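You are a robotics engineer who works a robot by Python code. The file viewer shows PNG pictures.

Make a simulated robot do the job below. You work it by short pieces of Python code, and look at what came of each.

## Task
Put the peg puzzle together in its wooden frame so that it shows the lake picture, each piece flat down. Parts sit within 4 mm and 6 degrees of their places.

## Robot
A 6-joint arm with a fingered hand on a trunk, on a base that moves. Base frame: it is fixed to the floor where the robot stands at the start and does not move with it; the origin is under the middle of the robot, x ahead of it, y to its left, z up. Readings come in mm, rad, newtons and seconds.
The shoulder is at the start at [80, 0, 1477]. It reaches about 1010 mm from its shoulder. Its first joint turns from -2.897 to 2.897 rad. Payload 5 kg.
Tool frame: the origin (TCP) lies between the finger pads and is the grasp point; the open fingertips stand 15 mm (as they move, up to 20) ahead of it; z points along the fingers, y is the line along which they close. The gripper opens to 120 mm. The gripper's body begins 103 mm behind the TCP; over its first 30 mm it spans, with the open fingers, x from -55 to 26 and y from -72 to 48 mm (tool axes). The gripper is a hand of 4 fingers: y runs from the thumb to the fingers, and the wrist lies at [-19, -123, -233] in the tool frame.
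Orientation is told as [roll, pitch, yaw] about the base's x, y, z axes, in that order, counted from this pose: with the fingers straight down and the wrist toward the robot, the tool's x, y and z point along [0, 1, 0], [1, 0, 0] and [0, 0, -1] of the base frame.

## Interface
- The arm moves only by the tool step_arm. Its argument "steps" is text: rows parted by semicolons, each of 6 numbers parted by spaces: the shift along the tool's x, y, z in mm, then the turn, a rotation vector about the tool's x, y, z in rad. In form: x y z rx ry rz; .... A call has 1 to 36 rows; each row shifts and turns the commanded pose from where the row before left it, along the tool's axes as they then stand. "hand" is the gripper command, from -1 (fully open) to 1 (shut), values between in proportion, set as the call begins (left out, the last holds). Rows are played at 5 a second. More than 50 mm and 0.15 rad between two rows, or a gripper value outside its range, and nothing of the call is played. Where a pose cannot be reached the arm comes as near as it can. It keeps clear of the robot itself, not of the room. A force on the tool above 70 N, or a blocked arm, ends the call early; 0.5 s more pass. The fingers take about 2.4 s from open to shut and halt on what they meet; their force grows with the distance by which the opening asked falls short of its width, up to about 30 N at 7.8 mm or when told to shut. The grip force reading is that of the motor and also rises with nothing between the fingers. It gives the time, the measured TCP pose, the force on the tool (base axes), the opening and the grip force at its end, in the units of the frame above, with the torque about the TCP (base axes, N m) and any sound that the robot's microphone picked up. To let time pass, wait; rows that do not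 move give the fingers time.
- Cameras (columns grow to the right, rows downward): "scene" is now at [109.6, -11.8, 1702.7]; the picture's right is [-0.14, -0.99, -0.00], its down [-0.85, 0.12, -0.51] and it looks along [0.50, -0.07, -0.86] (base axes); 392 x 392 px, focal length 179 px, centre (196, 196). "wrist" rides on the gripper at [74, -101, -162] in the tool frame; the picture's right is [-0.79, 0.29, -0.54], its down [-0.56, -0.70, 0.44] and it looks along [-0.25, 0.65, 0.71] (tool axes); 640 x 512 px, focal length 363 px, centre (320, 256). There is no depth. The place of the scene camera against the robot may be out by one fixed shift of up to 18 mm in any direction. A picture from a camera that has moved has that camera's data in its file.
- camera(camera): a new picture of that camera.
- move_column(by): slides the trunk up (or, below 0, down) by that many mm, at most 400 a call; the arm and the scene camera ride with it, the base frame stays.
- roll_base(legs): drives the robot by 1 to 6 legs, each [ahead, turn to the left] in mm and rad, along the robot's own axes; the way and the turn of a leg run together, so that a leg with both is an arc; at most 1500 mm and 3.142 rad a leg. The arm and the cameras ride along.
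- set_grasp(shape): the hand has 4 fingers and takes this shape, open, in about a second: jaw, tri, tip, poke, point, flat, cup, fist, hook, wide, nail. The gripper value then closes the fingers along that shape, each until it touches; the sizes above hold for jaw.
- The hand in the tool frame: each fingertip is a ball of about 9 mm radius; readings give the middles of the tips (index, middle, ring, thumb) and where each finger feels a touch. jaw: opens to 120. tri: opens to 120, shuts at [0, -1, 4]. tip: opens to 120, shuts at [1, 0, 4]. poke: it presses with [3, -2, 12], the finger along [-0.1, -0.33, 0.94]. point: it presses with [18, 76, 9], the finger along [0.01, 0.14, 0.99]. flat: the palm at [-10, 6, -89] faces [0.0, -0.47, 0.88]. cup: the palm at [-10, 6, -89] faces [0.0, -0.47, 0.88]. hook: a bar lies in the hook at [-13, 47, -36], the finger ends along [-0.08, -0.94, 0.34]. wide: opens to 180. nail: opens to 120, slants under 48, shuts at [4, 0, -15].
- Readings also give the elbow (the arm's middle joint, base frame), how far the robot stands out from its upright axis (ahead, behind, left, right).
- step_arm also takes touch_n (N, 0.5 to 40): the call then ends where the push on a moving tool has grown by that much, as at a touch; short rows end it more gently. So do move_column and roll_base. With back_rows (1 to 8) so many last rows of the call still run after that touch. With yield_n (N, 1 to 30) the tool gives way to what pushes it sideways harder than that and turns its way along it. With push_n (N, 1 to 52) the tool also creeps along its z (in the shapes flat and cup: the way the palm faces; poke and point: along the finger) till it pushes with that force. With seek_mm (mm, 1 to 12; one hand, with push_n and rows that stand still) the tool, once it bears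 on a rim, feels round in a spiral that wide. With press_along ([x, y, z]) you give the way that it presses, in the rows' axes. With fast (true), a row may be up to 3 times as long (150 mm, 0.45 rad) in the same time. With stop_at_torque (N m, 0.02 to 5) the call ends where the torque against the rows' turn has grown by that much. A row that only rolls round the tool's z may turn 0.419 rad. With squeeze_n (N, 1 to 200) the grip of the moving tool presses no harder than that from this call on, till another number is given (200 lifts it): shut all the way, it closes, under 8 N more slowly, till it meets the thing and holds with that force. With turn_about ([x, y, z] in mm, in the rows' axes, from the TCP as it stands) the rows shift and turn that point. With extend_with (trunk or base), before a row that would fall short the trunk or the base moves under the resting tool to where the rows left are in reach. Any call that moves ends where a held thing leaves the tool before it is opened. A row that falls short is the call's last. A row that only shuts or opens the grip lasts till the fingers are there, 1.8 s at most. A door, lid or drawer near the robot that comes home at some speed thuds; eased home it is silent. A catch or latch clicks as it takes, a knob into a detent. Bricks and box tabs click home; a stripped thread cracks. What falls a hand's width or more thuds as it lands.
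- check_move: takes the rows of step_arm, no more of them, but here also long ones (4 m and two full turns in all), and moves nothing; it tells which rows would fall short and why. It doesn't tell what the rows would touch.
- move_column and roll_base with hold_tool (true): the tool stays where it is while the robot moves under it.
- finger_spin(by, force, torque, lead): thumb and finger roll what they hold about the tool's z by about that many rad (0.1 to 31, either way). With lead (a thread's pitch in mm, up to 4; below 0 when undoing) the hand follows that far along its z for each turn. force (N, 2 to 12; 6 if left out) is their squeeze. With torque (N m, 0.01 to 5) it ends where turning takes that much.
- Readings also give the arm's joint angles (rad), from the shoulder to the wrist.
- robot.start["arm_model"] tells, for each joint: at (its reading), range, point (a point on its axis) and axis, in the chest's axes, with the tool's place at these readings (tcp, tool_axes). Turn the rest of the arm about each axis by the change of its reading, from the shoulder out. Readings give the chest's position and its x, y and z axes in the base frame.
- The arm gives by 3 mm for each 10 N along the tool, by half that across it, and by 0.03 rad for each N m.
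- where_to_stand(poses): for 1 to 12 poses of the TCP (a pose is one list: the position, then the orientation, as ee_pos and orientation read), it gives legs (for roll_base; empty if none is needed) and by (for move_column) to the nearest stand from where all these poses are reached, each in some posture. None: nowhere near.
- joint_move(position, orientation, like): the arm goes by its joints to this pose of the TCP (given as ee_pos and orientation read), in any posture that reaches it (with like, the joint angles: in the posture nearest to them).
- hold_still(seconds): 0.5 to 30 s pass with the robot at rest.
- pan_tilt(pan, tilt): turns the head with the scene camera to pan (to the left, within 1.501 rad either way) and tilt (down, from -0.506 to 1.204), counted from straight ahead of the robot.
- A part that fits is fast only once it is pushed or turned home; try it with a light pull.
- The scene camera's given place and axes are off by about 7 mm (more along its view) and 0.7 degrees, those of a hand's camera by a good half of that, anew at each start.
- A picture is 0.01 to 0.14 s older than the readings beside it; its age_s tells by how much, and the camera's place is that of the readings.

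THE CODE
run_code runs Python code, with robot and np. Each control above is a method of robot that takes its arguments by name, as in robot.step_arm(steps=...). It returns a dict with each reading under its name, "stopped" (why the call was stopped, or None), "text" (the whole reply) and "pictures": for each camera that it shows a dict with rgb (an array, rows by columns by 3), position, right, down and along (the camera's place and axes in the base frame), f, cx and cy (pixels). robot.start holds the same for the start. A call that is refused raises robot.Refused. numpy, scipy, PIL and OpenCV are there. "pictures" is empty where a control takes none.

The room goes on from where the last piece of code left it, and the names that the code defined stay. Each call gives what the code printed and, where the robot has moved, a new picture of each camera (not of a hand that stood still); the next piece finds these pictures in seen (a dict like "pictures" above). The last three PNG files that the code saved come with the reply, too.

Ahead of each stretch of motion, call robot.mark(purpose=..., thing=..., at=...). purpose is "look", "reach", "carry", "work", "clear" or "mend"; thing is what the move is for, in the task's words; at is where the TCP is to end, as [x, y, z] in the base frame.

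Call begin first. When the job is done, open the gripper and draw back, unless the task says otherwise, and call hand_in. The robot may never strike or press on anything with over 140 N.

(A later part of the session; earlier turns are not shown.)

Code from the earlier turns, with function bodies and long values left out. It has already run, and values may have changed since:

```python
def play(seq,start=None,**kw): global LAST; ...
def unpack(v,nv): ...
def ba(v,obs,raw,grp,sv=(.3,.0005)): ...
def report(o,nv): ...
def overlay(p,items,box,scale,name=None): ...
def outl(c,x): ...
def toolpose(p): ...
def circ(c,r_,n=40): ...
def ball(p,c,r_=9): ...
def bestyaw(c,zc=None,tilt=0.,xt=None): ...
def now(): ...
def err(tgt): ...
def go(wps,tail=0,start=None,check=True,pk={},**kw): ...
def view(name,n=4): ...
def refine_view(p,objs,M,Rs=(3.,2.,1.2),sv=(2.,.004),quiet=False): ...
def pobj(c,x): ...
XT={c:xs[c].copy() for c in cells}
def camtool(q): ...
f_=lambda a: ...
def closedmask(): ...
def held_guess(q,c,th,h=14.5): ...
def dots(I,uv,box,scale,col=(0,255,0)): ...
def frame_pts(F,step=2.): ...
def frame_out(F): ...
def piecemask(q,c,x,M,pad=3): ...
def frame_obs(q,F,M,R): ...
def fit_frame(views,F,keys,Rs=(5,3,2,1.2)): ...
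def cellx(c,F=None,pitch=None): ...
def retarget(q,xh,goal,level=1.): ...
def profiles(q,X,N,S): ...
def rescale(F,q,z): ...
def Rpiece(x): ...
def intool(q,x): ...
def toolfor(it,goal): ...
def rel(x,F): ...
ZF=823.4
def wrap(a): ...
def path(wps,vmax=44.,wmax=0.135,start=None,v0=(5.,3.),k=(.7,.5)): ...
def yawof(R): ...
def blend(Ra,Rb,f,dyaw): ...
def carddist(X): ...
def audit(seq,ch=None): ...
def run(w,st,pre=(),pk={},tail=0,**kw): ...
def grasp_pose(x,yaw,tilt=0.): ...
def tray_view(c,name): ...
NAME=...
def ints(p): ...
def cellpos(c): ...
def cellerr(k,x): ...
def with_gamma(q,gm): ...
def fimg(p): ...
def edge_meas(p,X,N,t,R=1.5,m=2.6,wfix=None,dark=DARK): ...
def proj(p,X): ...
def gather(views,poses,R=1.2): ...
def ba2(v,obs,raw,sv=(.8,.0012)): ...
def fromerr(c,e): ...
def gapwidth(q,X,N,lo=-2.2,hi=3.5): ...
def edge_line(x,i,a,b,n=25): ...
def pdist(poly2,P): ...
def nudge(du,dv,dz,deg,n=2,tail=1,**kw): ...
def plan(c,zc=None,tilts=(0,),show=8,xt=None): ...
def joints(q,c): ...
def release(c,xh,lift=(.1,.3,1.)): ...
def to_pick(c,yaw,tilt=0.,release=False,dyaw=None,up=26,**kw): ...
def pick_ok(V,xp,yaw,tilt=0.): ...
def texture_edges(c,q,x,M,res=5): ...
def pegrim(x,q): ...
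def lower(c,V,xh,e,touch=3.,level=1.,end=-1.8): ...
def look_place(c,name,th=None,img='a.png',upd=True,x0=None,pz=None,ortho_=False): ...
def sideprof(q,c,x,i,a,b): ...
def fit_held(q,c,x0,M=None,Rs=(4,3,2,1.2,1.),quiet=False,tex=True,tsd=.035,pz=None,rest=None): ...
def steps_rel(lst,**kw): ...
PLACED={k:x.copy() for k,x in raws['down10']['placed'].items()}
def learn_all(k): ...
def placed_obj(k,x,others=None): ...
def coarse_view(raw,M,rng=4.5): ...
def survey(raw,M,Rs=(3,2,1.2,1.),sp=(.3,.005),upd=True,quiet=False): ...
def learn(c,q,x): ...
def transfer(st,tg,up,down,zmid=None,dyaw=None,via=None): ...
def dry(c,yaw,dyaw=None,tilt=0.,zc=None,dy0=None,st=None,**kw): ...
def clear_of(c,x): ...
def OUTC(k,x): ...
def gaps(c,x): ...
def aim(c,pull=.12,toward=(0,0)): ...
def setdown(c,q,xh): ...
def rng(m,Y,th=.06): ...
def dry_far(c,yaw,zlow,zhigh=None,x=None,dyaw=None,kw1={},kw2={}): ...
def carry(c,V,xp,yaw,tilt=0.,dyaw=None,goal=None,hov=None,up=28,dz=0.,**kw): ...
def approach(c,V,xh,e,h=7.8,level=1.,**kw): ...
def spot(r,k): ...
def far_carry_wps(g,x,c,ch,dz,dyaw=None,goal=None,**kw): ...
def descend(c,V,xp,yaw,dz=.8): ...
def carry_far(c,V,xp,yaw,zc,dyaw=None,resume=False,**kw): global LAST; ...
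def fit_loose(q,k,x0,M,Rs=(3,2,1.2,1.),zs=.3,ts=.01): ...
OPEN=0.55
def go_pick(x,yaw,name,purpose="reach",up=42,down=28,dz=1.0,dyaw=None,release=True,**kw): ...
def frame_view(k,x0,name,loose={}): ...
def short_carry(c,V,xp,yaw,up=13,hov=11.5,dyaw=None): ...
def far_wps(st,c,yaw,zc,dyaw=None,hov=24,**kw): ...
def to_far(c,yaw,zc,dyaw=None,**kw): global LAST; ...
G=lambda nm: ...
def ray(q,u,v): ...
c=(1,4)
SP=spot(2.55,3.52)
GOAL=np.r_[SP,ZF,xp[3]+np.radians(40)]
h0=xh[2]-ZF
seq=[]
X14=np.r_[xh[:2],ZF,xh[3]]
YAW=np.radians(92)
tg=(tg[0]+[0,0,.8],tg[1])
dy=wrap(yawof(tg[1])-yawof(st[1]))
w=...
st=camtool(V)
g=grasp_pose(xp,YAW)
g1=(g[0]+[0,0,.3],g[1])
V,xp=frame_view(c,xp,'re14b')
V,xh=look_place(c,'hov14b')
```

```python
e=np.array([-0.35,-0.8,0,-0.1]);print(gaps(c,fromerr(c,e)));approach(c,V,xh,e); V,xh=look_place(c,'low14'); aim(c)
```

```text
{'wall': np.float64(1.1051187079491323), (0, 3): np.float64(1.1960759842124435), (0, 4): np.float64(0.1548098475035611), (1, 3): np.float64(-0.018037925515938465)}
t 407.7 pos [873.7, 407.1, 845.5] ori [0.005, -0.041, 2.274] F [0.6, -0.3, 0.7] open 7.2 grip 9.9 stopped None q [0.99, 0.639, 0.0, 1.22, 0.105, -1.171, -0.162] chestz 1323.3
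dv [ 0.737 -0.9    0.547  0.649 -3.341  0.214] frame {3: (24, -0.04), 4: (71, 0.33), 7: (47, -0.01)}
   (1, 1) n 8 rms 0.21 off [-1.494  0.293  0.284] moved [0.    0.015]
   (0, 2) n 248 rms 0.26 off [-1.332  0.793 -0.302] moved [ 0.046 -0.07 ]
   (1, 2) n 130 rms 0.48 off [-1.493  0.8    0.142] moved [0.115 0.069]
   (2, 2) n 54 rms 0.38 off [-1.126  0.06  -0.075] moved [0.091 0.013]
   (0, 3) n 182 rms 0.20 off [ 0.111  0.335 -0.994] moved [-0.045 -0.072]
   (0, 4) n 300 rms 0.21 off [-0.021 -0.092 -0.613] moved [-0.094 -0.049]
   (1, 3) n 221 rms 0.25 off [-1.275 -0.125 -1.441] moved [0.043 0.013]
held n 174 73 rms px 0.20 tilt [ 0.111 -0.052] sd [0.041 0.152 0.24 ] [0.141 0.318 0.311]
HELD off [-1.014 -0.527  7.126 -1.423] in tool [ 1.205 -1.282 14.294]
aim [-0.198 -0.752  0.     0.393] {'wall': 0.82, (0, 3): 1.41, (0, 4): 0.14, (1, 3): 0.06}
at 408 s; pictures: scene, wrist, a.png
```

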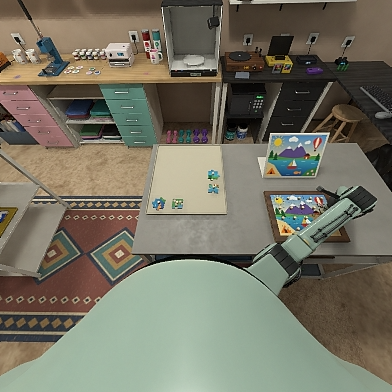

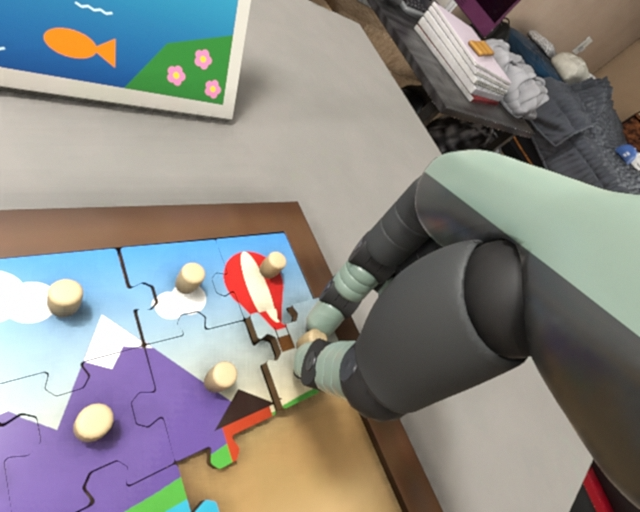

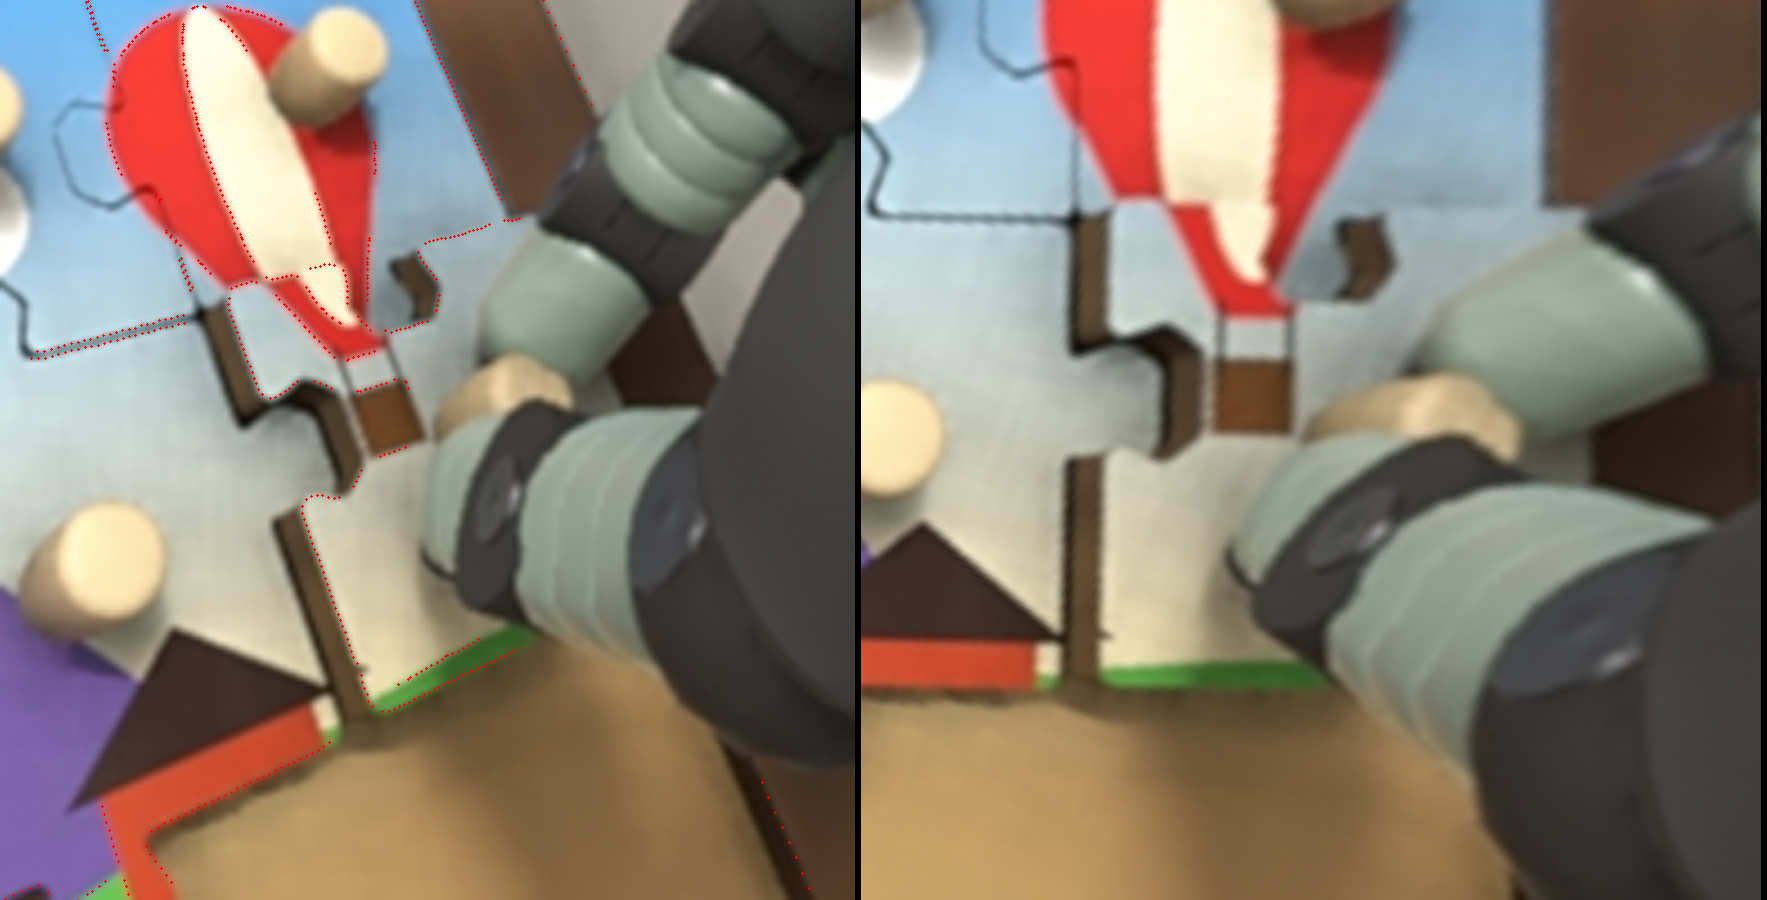

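```python
e=np.array([-0.5,-0.8,0,-0.3]);print(gaps(c,fromerr(c,e)));lower(c,V,xh,e,level=0,touch=5.); V,xh=look_place(c,'down14')
```

```text
{'wall': np.float64(1.1656061415144021), (0, 3): np.float64(1.1678753078476212), (0, 4): np.float64(0.13133193881418678), (1, 3): np.float64(-0.050862274445985546)}
t 409.5 pos [874.0, 408.8, 837.3] ori [0.005, -0.041, 2.291] F [-0.4, -0.1, 2.9] open 7.3 grip 10.3 stopped None q [0.995, 0.642, 0.0, 1.19, 0.12, -1.148, -0.188] chestz 1323.4
of 8 rows
dv [ 0.304  1.515  0.203  2.462 -7.747  0.631] frame {3: (23, 0.06), 4: (71, 0.27), 7: (45, -0.13)}
   (0, 2) n 230 rms 0.30 off [-1.356  0.718 -0.231] moved [ 0.074 -0.027]
   (1, 2) n 112 rms 0.42 off [-1.508  0.79   0.111] moved [ 0.01  -0.016]
   (2, 2) n 52 rms 0.42 off [-1.036 -0.037  0.057] moved [0.1   0.087]
   (0, 3) n 175 rms 0.24 off [ 0.066  0.309 -0.916] moved [ 0.024 -0.045]
   (0, 4) n 308 rms 0.23 off [-0.094 -0.093 -0.577] moved [-0.002 -0.073]
   (1, 3) n 224 rms 0.33 off [-1.067  0.028 -0.807] moved [-0.145  0.214]
held n 44 4 rms px 0.32 tilt [ 9.193 19.305] sd [0.198 0.669 0.613] [0.687 2.569 0.803]
HELD off [1.802 1.792 0.458 6.224] in tool [ 1.689  1.22  13.25 ]
at 410 s; pictures: scene, wrist, a.png
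```

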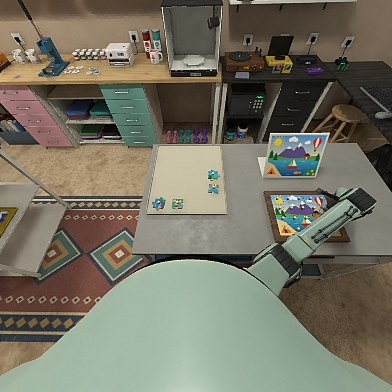

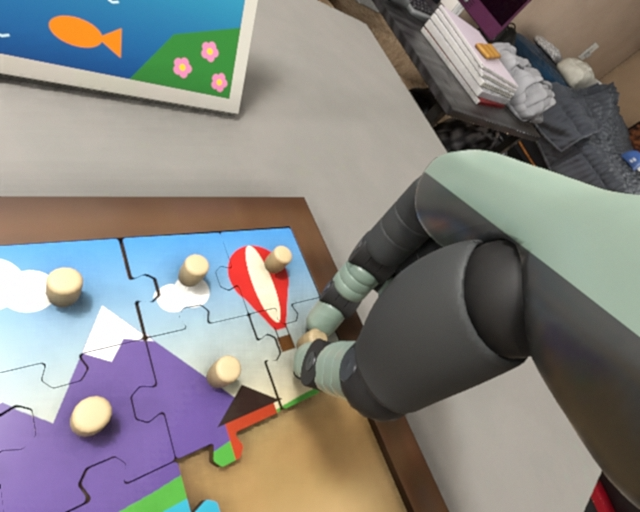

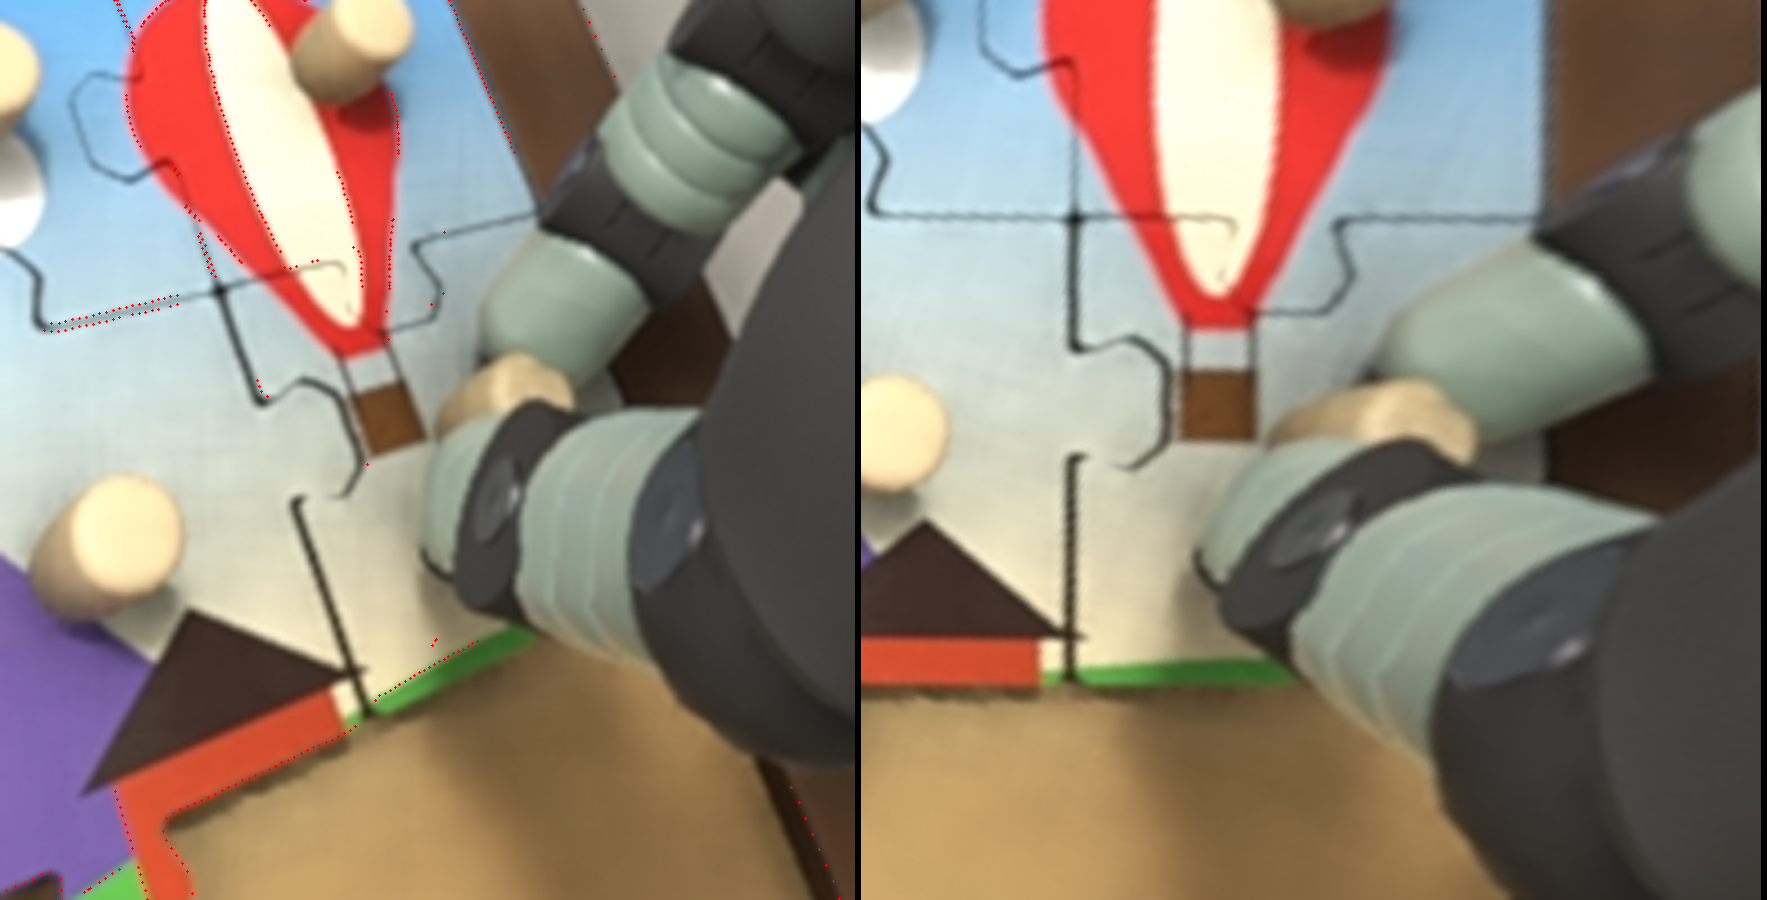

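```python
PLACED[c]=fromerr(c,[-0.3,-0.4,0,-0.4]);PLACED[c][2]=ZF
c=(2,3);YAW=np.radians(128);dry(c,YAW)
go_pick(XT[c],YAW,NAME[c],up=38,dz=2.2)
V,xp=tray_view(c,'pick23');print(pick_ok(V,xp,YAW))
```

```text
rows 20 margin 0.30 q5 1.66 D 662 elbow z 930 card 161 max dq 0.15
rows 19 margin 0.26 q5 1.68 D 602 elbow z 926 card 182 max dq 0.11
place yaw 134.82209775343986
rows 25 margin 0.30 q5 1.67 D 664 elbow z 930 card 158 max dq 0.14
t 416.5 pos [731.2, -99.0, 831.0] ori [0.006, 0.003, 2.239] F [-0.7, 0.2, -0.8] open 27.6 grip 0.1 stopped None q [0.01, 0.284, 0.0, 1.761, -0.478, -1.583, 0.74] chestz 1323.3
err [ 2.39  -1.816 -0.372 -5.646  3.364  3.935] lean [0.0006, 0.0115]
view fit n 250 rms px 0.27 dv [ 0.112  0.069 -0.711 -0.506  0.157  0.432]
piece vs map [-0.031 -0.008] peg in tool [ 1.597  2.424 16.649]
grasp correction [-2.776  2.241 -2.345]
True
at 417 s; pictures: scene, wrist
```

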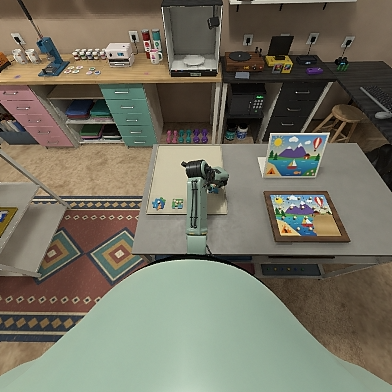

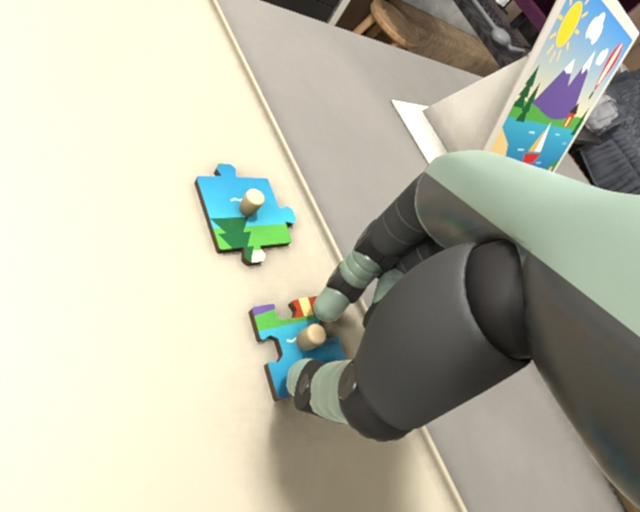

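```python
carry(c,V,xp,YAW)
V,xh=look_place(c,'hov23');e=aim(c)
```

```text
texture points 66 0
rows 23 margin 0.25 q5 1.68 D 602 elbow z 925 card 182 max dq 0.11
t 421.6 pos [922.2, 354.1, 850.4] ori [-0.002, 0.003, 2.347] F [-0.9, 0.1, -0.4] open 8.5 grip 9.7 stopped None q [1.025, 0.496, 0.0, 1.501, 0.152, -1.361, -0.246] chestz 1323.3
err [ 0.117 -0.899 -0.678 -0.689 -2.767 -6.922] lean [0.0005, 0.0118]
dv [ 1.909 -0.223 -0.262  0.744 -4.484 -1.291] frame {2: (45, -0.1), 3: (6, -0.05), 4: (96, 0.41), 6: (25, -0.04), 7: (45, -0.03)}
   (0, 1) n 146 rms 0.26 off [-1.535  0.889 -0.154] moved [ 0.208 -0.131]
   (2, 0) n 1 rms 0.09 off [-0.669 -0.71   0.18 ] moved [0.002 0.056]
   (1, 1) n 147 rms 0.28 off [-1.463  0.239  0.162] moved [0.056 0.029]
   (2, 1) n 159 rms 0.28 off [-1.431 -0.145  0.626] moved [ 0.138 -0.073]
   (3, 1) n 64 rms 0.26 off [-1.372 -1.01   0.141] moved [0.164 0.024]
   (0, 2) n 313 rms 0.29 off [-1.452  0.964 -0.19 ] moved [-0.25  -0.086]
   (1, 2) n 174 rms 0.35 off [-1.599  0.843 -0.162] moved [-0.057 -0.089]
   (2, 2) n 352 rms 0.25 off [-1.15   0.066 -0.137] moved [-0.107 -0.11 ]
   (3, 2) n 157 rms 0.35 off [-1.344 -0.886  0.4  ] moved [0.178 0.19 ]
   (0, 3) n 169 rms 0.23 off [ 0.09   0.448 -0.958] moved [-0.138  0.029]
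   (0, 4) n 357 rms 0.24 off [-0.07   0.038 -0.533] moved [-0.13   0.029]
   (1, 3) n 171 rms 0.19 off [-1.114 -0.032 -0.846] moved [ 0.058 -0.049]
   (1, 4) n 134 rms 0.18 off [-0.131 -0.351 -0.415] moved [-0.043  0.171]
held n 174 66 rms px 0.22 tilt [-1.34   0.053] sd [0.05  0.153 0.239] [0.152 0.289 0.309]
HELD off [-1.633 -1.446 12.122  6.825] in tool [ 1.115 -2.906 14.227]
aim [-1.374 -0.014  0.    -0.03 ] {(1, 2): 1.52, (2, 2): 0.23, (3, 2): 1.37, (1, 3): 0.15, (1, 4): 1.59}
at 422 s; pictures: scene, wrist, a.png
```

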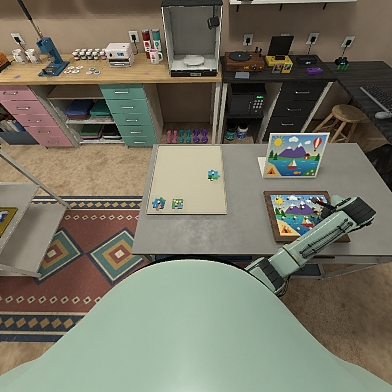

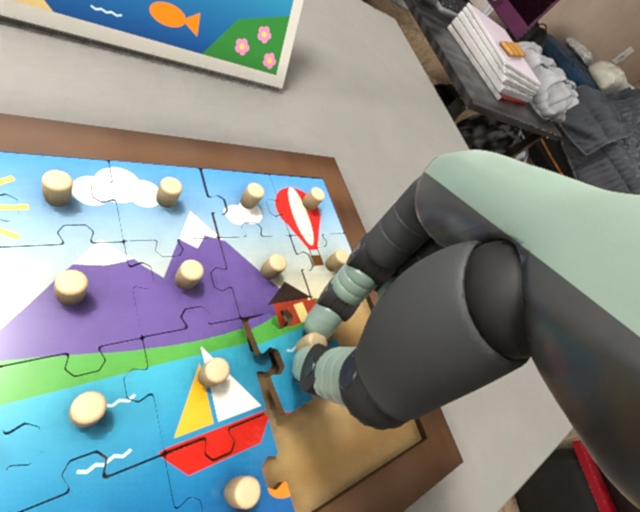

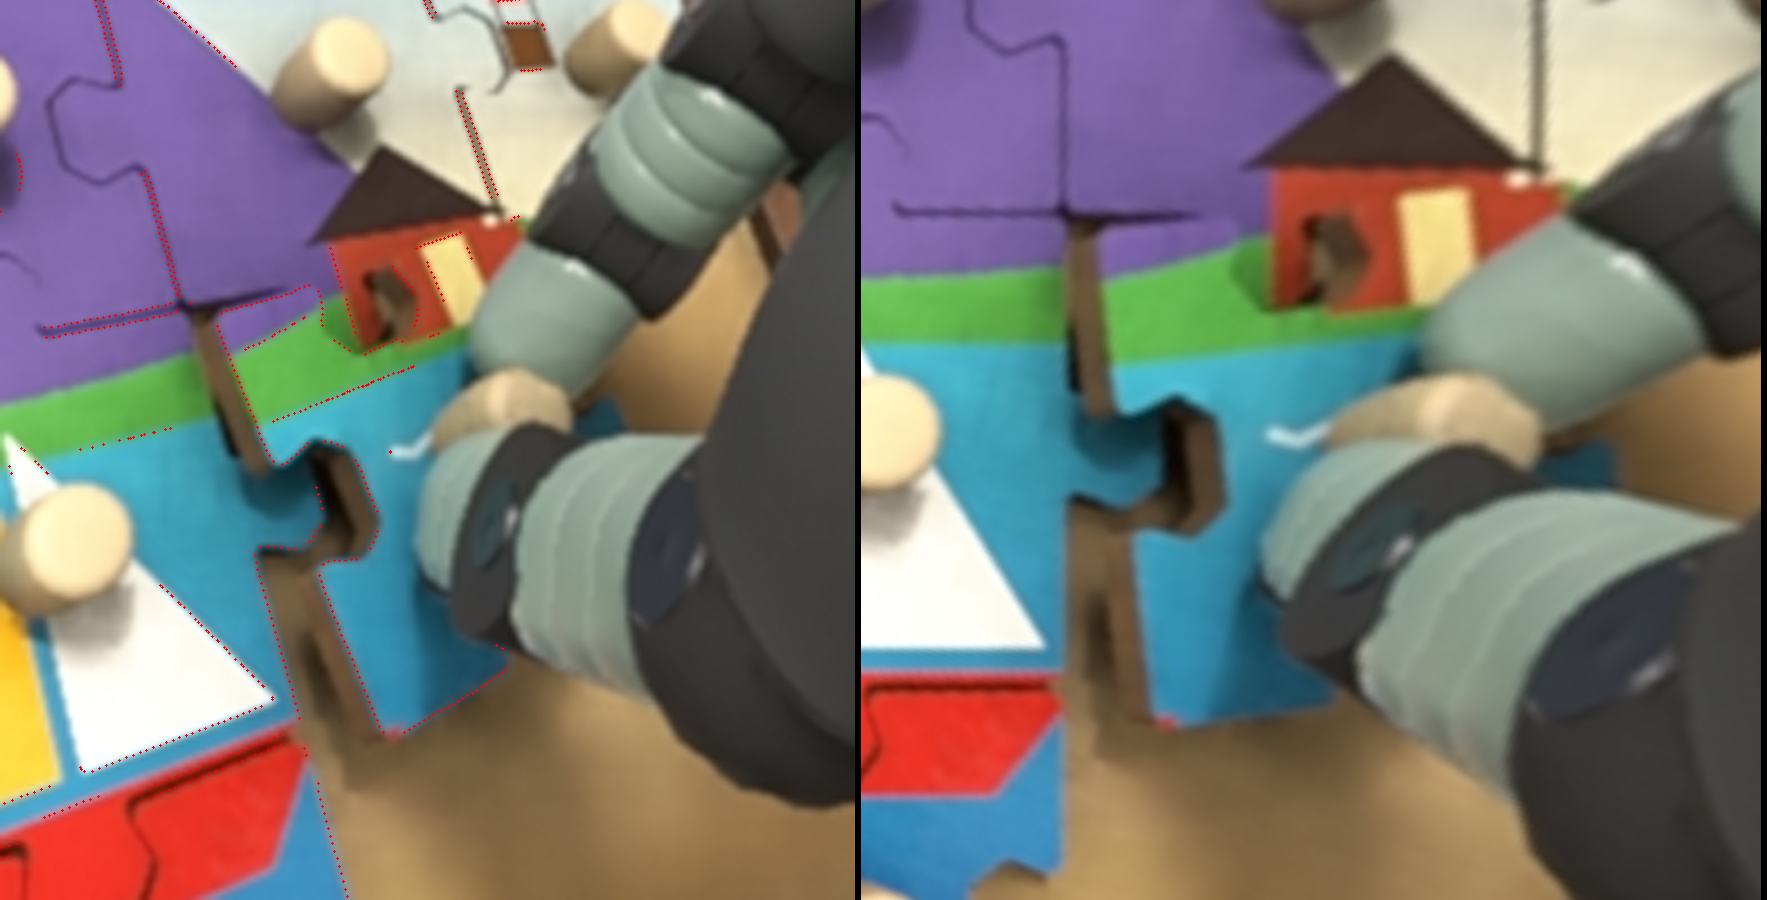

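```python
e=np.array([-1.3,-0.2,0,-0.3]);print(gaps(c,fromerr(c,e)));approach(c,V,xh,e); V,xh=look_place(c,'low23'); aim(c)
```

```text
{'wall': np.float64(52.41562663289447), (1, 2): np.float64(1.685406885232665), (2, 2): np.float64(0.2815174319898506), (3, 2): np.float64(1.2949978238533029), (1, 3): np.float64(-0.05819023101921369), (1, 4): np.float64(1.5156644571418394)}
t 423.4 pos [921.1, 355.0, 846.4] ori [-0.016, -0.016, 2.232] F [-0.3, 0.5, -0.2] open 8.3 grip 9.9 stopped None q [0.993, 0.471, 0.0, 1.524, 0.054, -1.326, -0.119] chestz 1323.3
dv [ 2.162 -0.408  0.9    2.033 -4.057 -0.782] frame {2: (46, -0.1), 3: (2, -0.02), 4: (88, 0.44), 6: (31, -0.03), 7: (46, 0.04)}
   (0, 1) n 110 rms 0.25 off [-1.571  0.96  -0.373] moved [-0.072 -0.033]
   (1, 1) n 144 rms 0.28 off [-1.525  0.259  0.059] moved [-0.023 -0.061]
   (2, 1) n 141 rms 0.25 off [-1.468 -0.218  0.736] moved [ 0.071 -0.039]
   (3, 1) n 35 rms 0.11 off [-1.424 -0.98   0.144] moved [-0.032 -0.051]
   (0, 2) n 316 rms 0.28 off [-1.487  0.921 -0.186] moved [ 0.043 -0.036]
   (1, 2) n 183 rms 0.38 off [-1.555  0.792 -0.214] moved [0.053 0.042]
   (2, 2) n 320 rms 0.30 off [-1.186  0.073 -0.13 ] moved [-0.008 -0.036]
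   (3, 2) n 137 rms 0.30 off [-1.399 -0.915  0.47 ] moved [ 0.027 -0.056]
   (0, 3) n 163 rms 0.19 off [ 0.154  0.507 -1.028] moved [-0.056  0.065]
   (0, 4) n 350 rms 0.26 off [-0.024  0.002 -0.571] moved [0.038 0.045]
   (1, 3) n 175 rms 0.19 off [-1.139 -0.055 -0.88 ] moved [ 0.023 -0.026]
   (1, 4) n 150 rms 0.18 off [-0.03  -0.362 -0.446] moved [0.015 0.101]
held n 177 66 rms px 0.22 tilt [0.676 1.383] sd [0.034 0.154 0.233] [0.129 0.282 0.302]
HELD off [-1.065  0.946  8.472 -3.781] in tool [ 1.846 -2.752 14.493]
aim [-1.406 -0.057  0.     0.003] {(1, 2): 1.47, (2, 2): 0.22, (3, 2): 1.36, (1, 3): 0.14, (1, 4): 1.73}
at 423 s; pictures: scene, wrist, a.png
```

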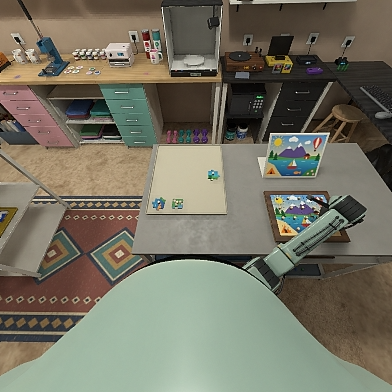

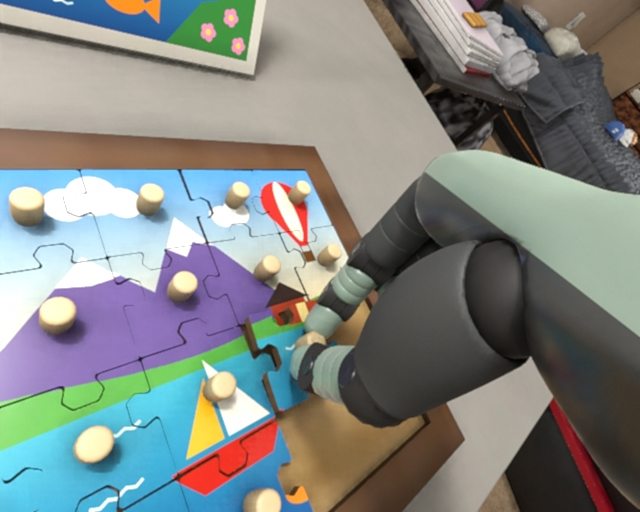

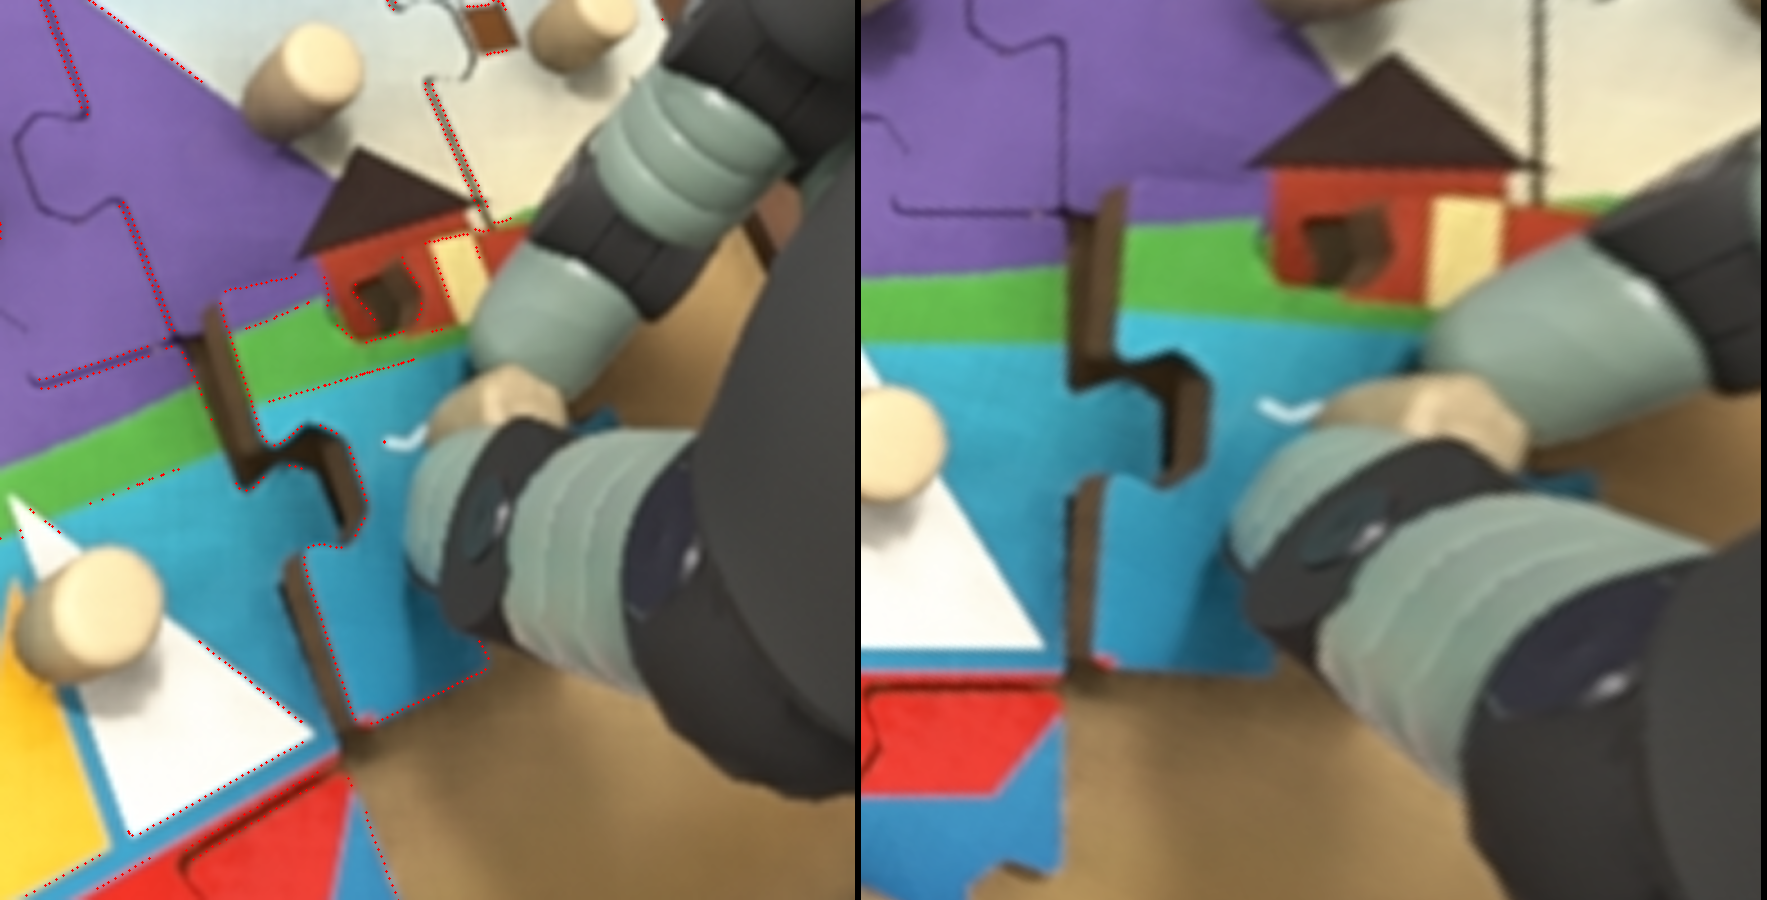

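```python
e=np.array([-1.35,-0.15,0,-0.2]);approach(c,V,xh,e,h=7.4); V,xh=look_place(c,'low23b'); aim(c)
```

```text
t 424.6 pos [922.1, 353.8, 845.7] ori [-0.028, 0.011, 2.286] F [0.0, 0.4, -0.1] open 8.2 grip 9.9 stopped None q [1.0, 0.485, 0.0, 1.506, 0.079, -1.349, -0.18] chestz 1323.3
dv [ 1.38  -0.014 -0.975  0.674 -2.876 -0.016] frame {2: (47, -0.18), 3: (4, -0.08), 4: (92, 0.44), 6: (30, 0.11), 7: (45, 0.11)}
   (0, 1) n 118 rms 0.23 off [-1.594  0.908 -0.32 ] moved [ 0.051 -0.026]
   (1, 1) n 151 rms 0.34 off [-1.528  0.293  0.057] moved [-0.034 -0.001]
   (2, 1) n 146 rms 0.26 off [-1.485 -0.193  0.863] moved [-0.025 -0.017]
   (3, 1) n 47 rms 0.20 off [-1.477 -1.03   0.033] moved [ 0.048 -0.055]
   (0, 2) n 304 rms 0.28 off [-1.49   0.97  -0.158] moved [-0.05  -0.001]
   (1, 2) n 174 rms 0.38 off [-1.601  0.817 -0.253] moved [-0.026 -0.044]
   (2, 2) n 301 rms 0.29 off [-1.208  0.06  -0.143] moved [ 0.012 -0.023]
   (3, 2) n 156 rms 0.30 off [-1.416 -0.953  0.421] moved [ 0.037 -0.018]
   (0, 3) n 165 rms 0.21 off [ 0.181  0.494 -1.051] moved [0.014 0.027]
   (0, 4) n 355 rms 0.24 off [-0.005  0.06  -0.505] moved [-0.058  0.021]
   (1, 3) n 184 rms 0.20 off [-1.155 -0.041 -0.91 ] moved [-0.015 -0.015]
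   (1, 4) n 153 rms 0.20 off [ 0.02  -0.376 -0.41 ] moved [0.017 0.05 ]
held n 172 66 rms px 0.22 tilt [-0.404 -0.442] sd [0.035 0.16  0.243] [0.125 0.281 0.283]
HELD off [-2.3   -0.934  7.701  1.142] in tool [ 1.401 -2.754 14.534]
aim [-1.374 -0.099  0.     0.178] {(1, 2): 1.59, (2, 2): 0.19, (3, 2): 1.37, (1, 3): 0.11, (1, 4): 1.82}
at 425 s; pictures: scene, wrist, a.png
```

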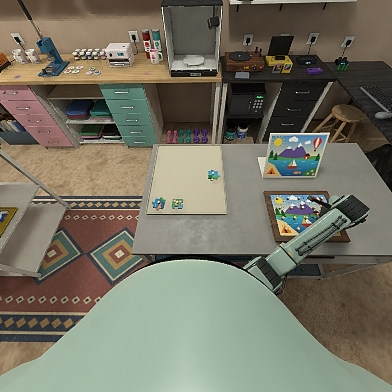

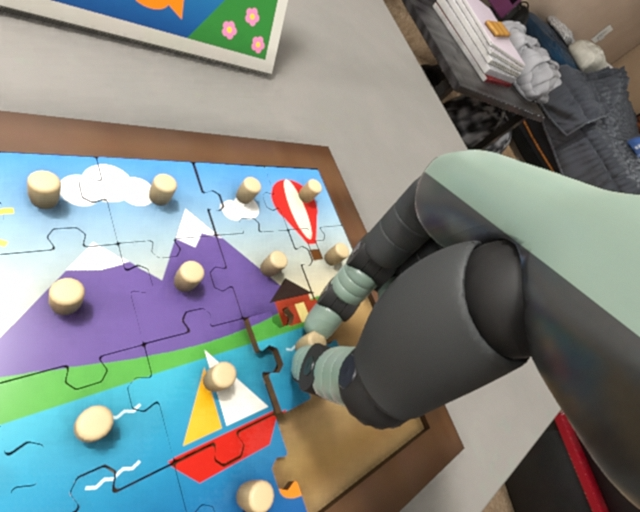

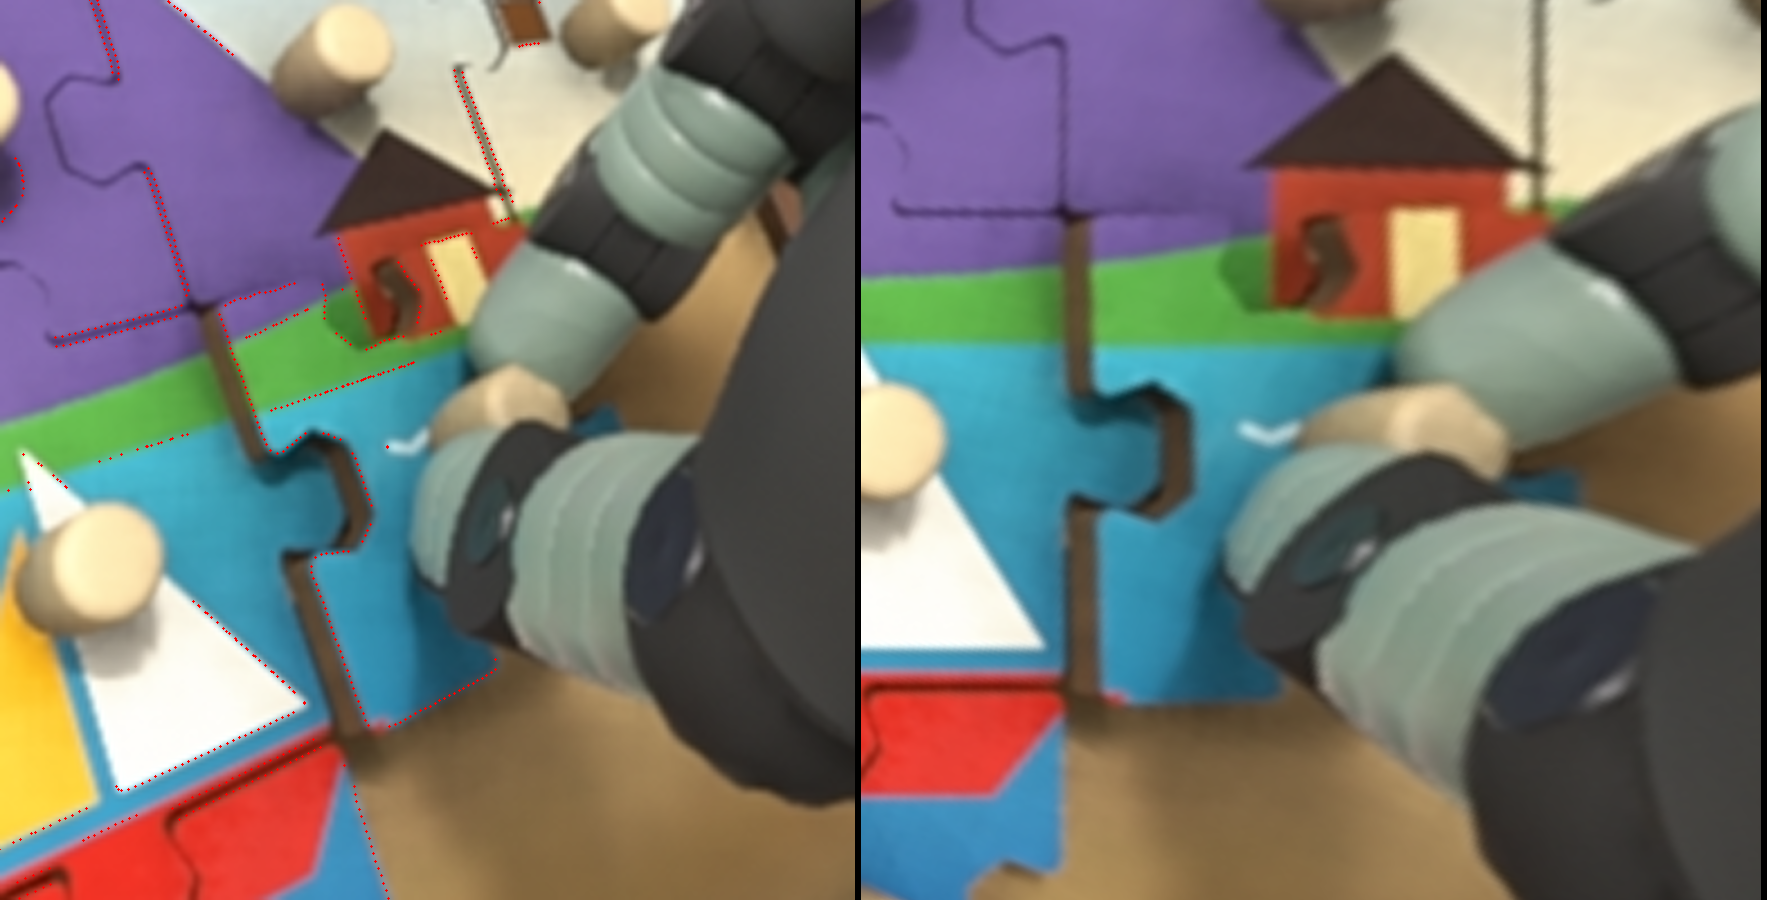

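```python
def lower(c,V,xh,e,touch=5.,level=0.,end=-1.8):
    h0=xh[2]-ZF;seq=[];d=np.linalg.norm(fromerr(c,e)[:2]-xh[:2])
    top=[(.6,h0+(8-h0)*.35),(1,h0+(8-h0)*.8),(1,7.6)] if h0>8.6 else ([(.8,h0),(1,h0-.4)] if d>.8 else [(1,h0)])
    for f,h in top+[(1,h) for h in(6.2,4.8,3.2,1.6,.3,-.8,end) if h<h0-.5]:
        ee=np.array(e,float);ee[2]=h;g=fromerr(c,ee)
        g[:2]=xh[:2]+f*(g[:2]-xh[:2]);g[3]=xh[3]+f*wrap(g[3]-xh[3]);seq.append(retarget(V,xh,g,level*f))
    play(seq,start=camtool(V),touch_n=touch);print('of',len(seq),'rows')
e=np.array([-1.4,-0.2,0,0.]);lower(c,V,xh,e); V,xh=look_place(c,'down23')
```

```text
t 426.8 pos [922.3, 355.2, 837.3] ori [-0.026, 0.009, 2.269] F [0.1, -0.6, 1.3] open 8.5 grip 10.0 stopped None q [0.997, 0.483, 0.0, 1.482, 0.068, -1.321, -0.162] chestz 1323.4
of 9 rows
dv [ 0.612  0.166  0.664  0.745 -4.92  -0.852] frame {2: (45, -0.19), 3: (4, -0.04), 4: (90, 0.39), 6: (29, 0.05), 7: (45, 0.05)}
   (0, 1) n 113 rms 0.24 off [-1.617  0.89  -0.366] moved [ 0.017 -0.023]
   (1, 1) n 147 rms 0.33 off [-1.558  0.272  0.011] moved [ 0.02 -0.03]
   (2, 1) n 139 rms 0.28 off [-1.528 -0.22   0.819] moved [ 0.025 -0.043]
   (3, 1) n 44 rms 0.22 off [-1.532 -0.935  0.001] moved [-0.098 -0.051]
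   (0, 2) n 311 rms 0.29 off [-1.482  0.917 -0.214] moved [0.053 0.006]
   (1, 2) n 177 rms 0.38 off [-1.565  0.826 -0.143] moved [-0.008  0.036]
   (2, 2) n 300 rms 0.33 off [-1.236  0.064 -0.139] moved [-0.006 -0.028]
   (3, 2) n 149 rms 0.32 off [-1.447 -0.941  0.433] moved [-0.013 -0.031]
   (0, 3) n 140 rms 0.22 off [ 0.124  0.446 -0.979] moved [ 0.046 -0.059]
   (0, 4) n 358 rms 0.24 off [-0.018  0.015 -0.566] moved [ 0.045 -0.014]
   (1, 3) n 149 rms 0.26 off [-1.016  0.136 -0.674] moved [-0.172  0.145]
   (1, 4) n 149 rms 0.24 off [ 0.054 -0.413 -0.339] moved [0.038 0.032]
held n 37 66 rms px 0.13 tilt [-0.364  1.233] sd [0.052 0.291 0.29 ] [0.164 1.115 1.166]
HELD off [-0.351  0.276 -0.84   0.116] in tool [ 1.542 -2.686 14.169]
at 427 s; pictures: scene, wrist, a.png
```

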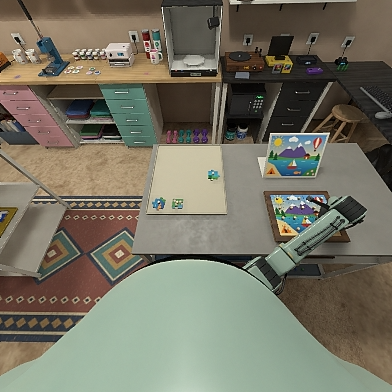

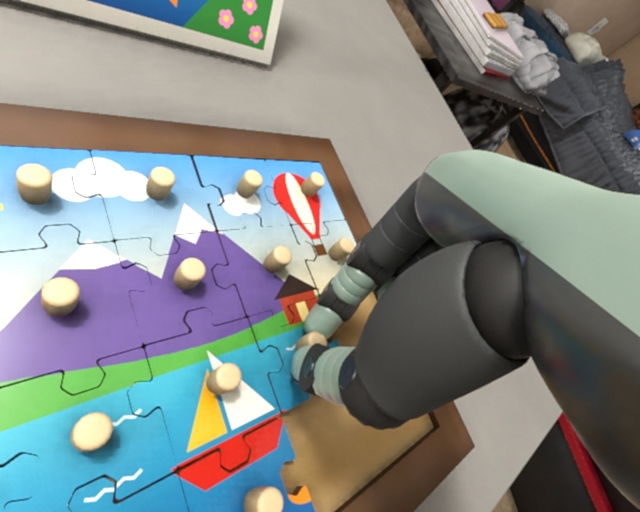

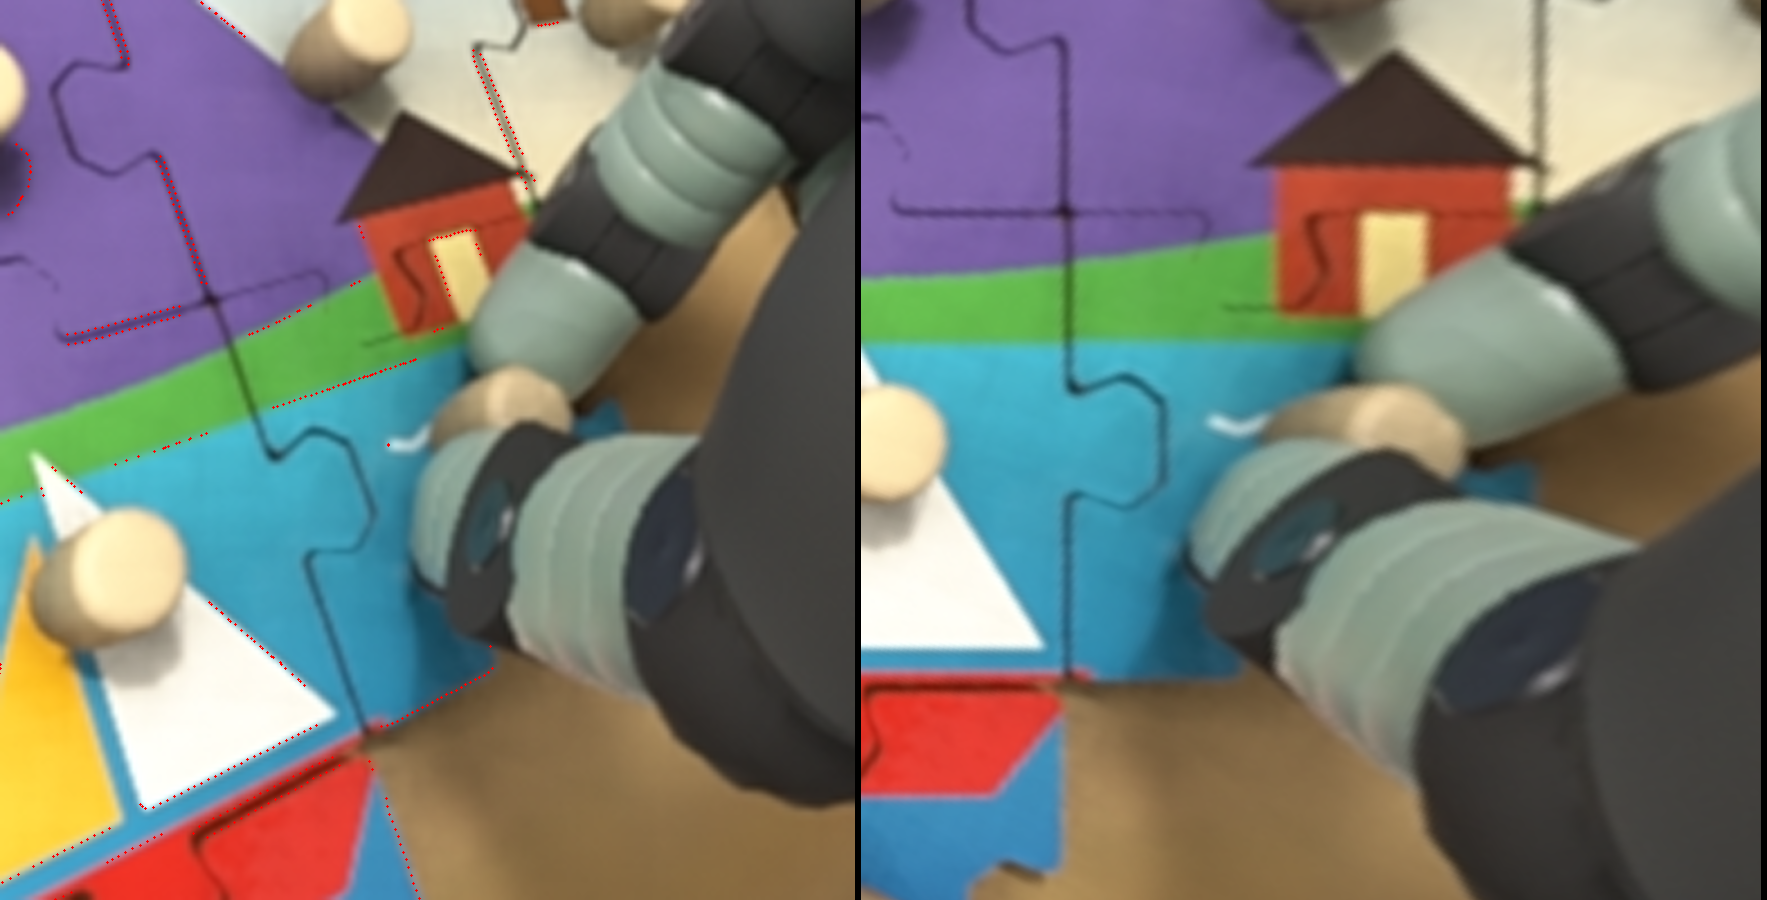

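```python
PLACED[c]=fromerr(c,[-0.75,0.1,0,0.]);PLACED[c][2]=ZF
for y in (215,225,235): dry((3,3),np.radians(y))
for k in [(2,4),(3,4)]: plan(k)
st=grasp_pose(cellx((3,3)),np.radians(140))
for y in (232,240,248): dry((2,4),np.radians(y),dyaw=-np.pi,st=st)
st=grasp_pose(cellx((2,4)),np.radians(64))
for y in (236,244,252): dry((3,4),np.radians(y),dyaw=-np.pi,st=st,dy0=np.pi)
```

```text
rows 25 margin 0.19 q5 1.67 D 602 elbow z 919 card 180 max dq 0.10
rows 25 margin 0.17 q5 1.71 D 578 elbow z 917 card 213 max dq 0.11
place yaw 133.42319237242577
rows 25 margin 0.20 q5 1.69 D 602 elbow z 920 card 180 max dq 0.10
rows 25 margin 0.19 q5 1.76 D 589 elbow z 919 card 210 max dq 0.11
place yaw 143.4231923724258
rows 25 margin 0.21 q5 1.72 D 602 elbow z 921 card 180 max dq 0.11
rows 25 margin 0.18 q5 1.82 D 603 elbow z 921 card 204 max dq 0.11
place yaw 153.42319237242575
(2, 4) rot -176 best [(0.27, 236, 60, 0), (0.25, 232, 56, 0), (0.23, 240, 64, 0)] pick range (216, 252)
(3, 4) rot -178 best [(0.27, 228, 50, 0), (0.26, 232, 54, 0), (0.26, 224, 46, 0)] pick range (204, 252)
rows 22 margin 0.27 q5 1.73 D 686 elbow z 947 card 120 max dq 0.16
rows 28 margin 0.28 q5 1.60 D 691 elbow z 942 card 102 max dq 0.14
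place yaw 56.13515887152209
rows 22 margin 0.22 q5 1.76 D 702 elbow z 950 card 122 max dq 0.17
rows 28 margin 0.24 q5 1.63 D 699 elbow z 943 card 104 max dq 0.14
place yaw 64.13515887152205
rows 22 margin 0.14 q5 1.79 D 718 elbow z 952 card 124 max dq 0.18
rows 28 margin 0.16 q5 1.66 D 715 elbow z 946 card 102 max dq 0.15
place yaw 72.13515887152207
rows 29 margin 0.20 q5 1.76 D 679 elbow z 920 card 178 max dq 0.14
rows 28 margin 0.18 q5 1.75 D 657 elbow z 918 card 205 max dq 0.13
place yaw 57.527482495179214
rows 30 margin 0.19 q5 1.81 D 679 elbow z 921 card 177 max dq 0.14
rows 28 margin 0.19 q5 1.81 D 643 elbow z 920 card 204 max dq 0.14
place yaw 65.52748249517919
rows 31 margin 0.13 q5 1.87 D 679 elbow z 923 card 178 max dq 0.14
rows 28 margin 0.13 q5 1.87 D 632 elbow z 922 card 203 max dq 0.14
place yaw 73.5274824951792
at 427 s; pictures: none, as the robot has not moved
```

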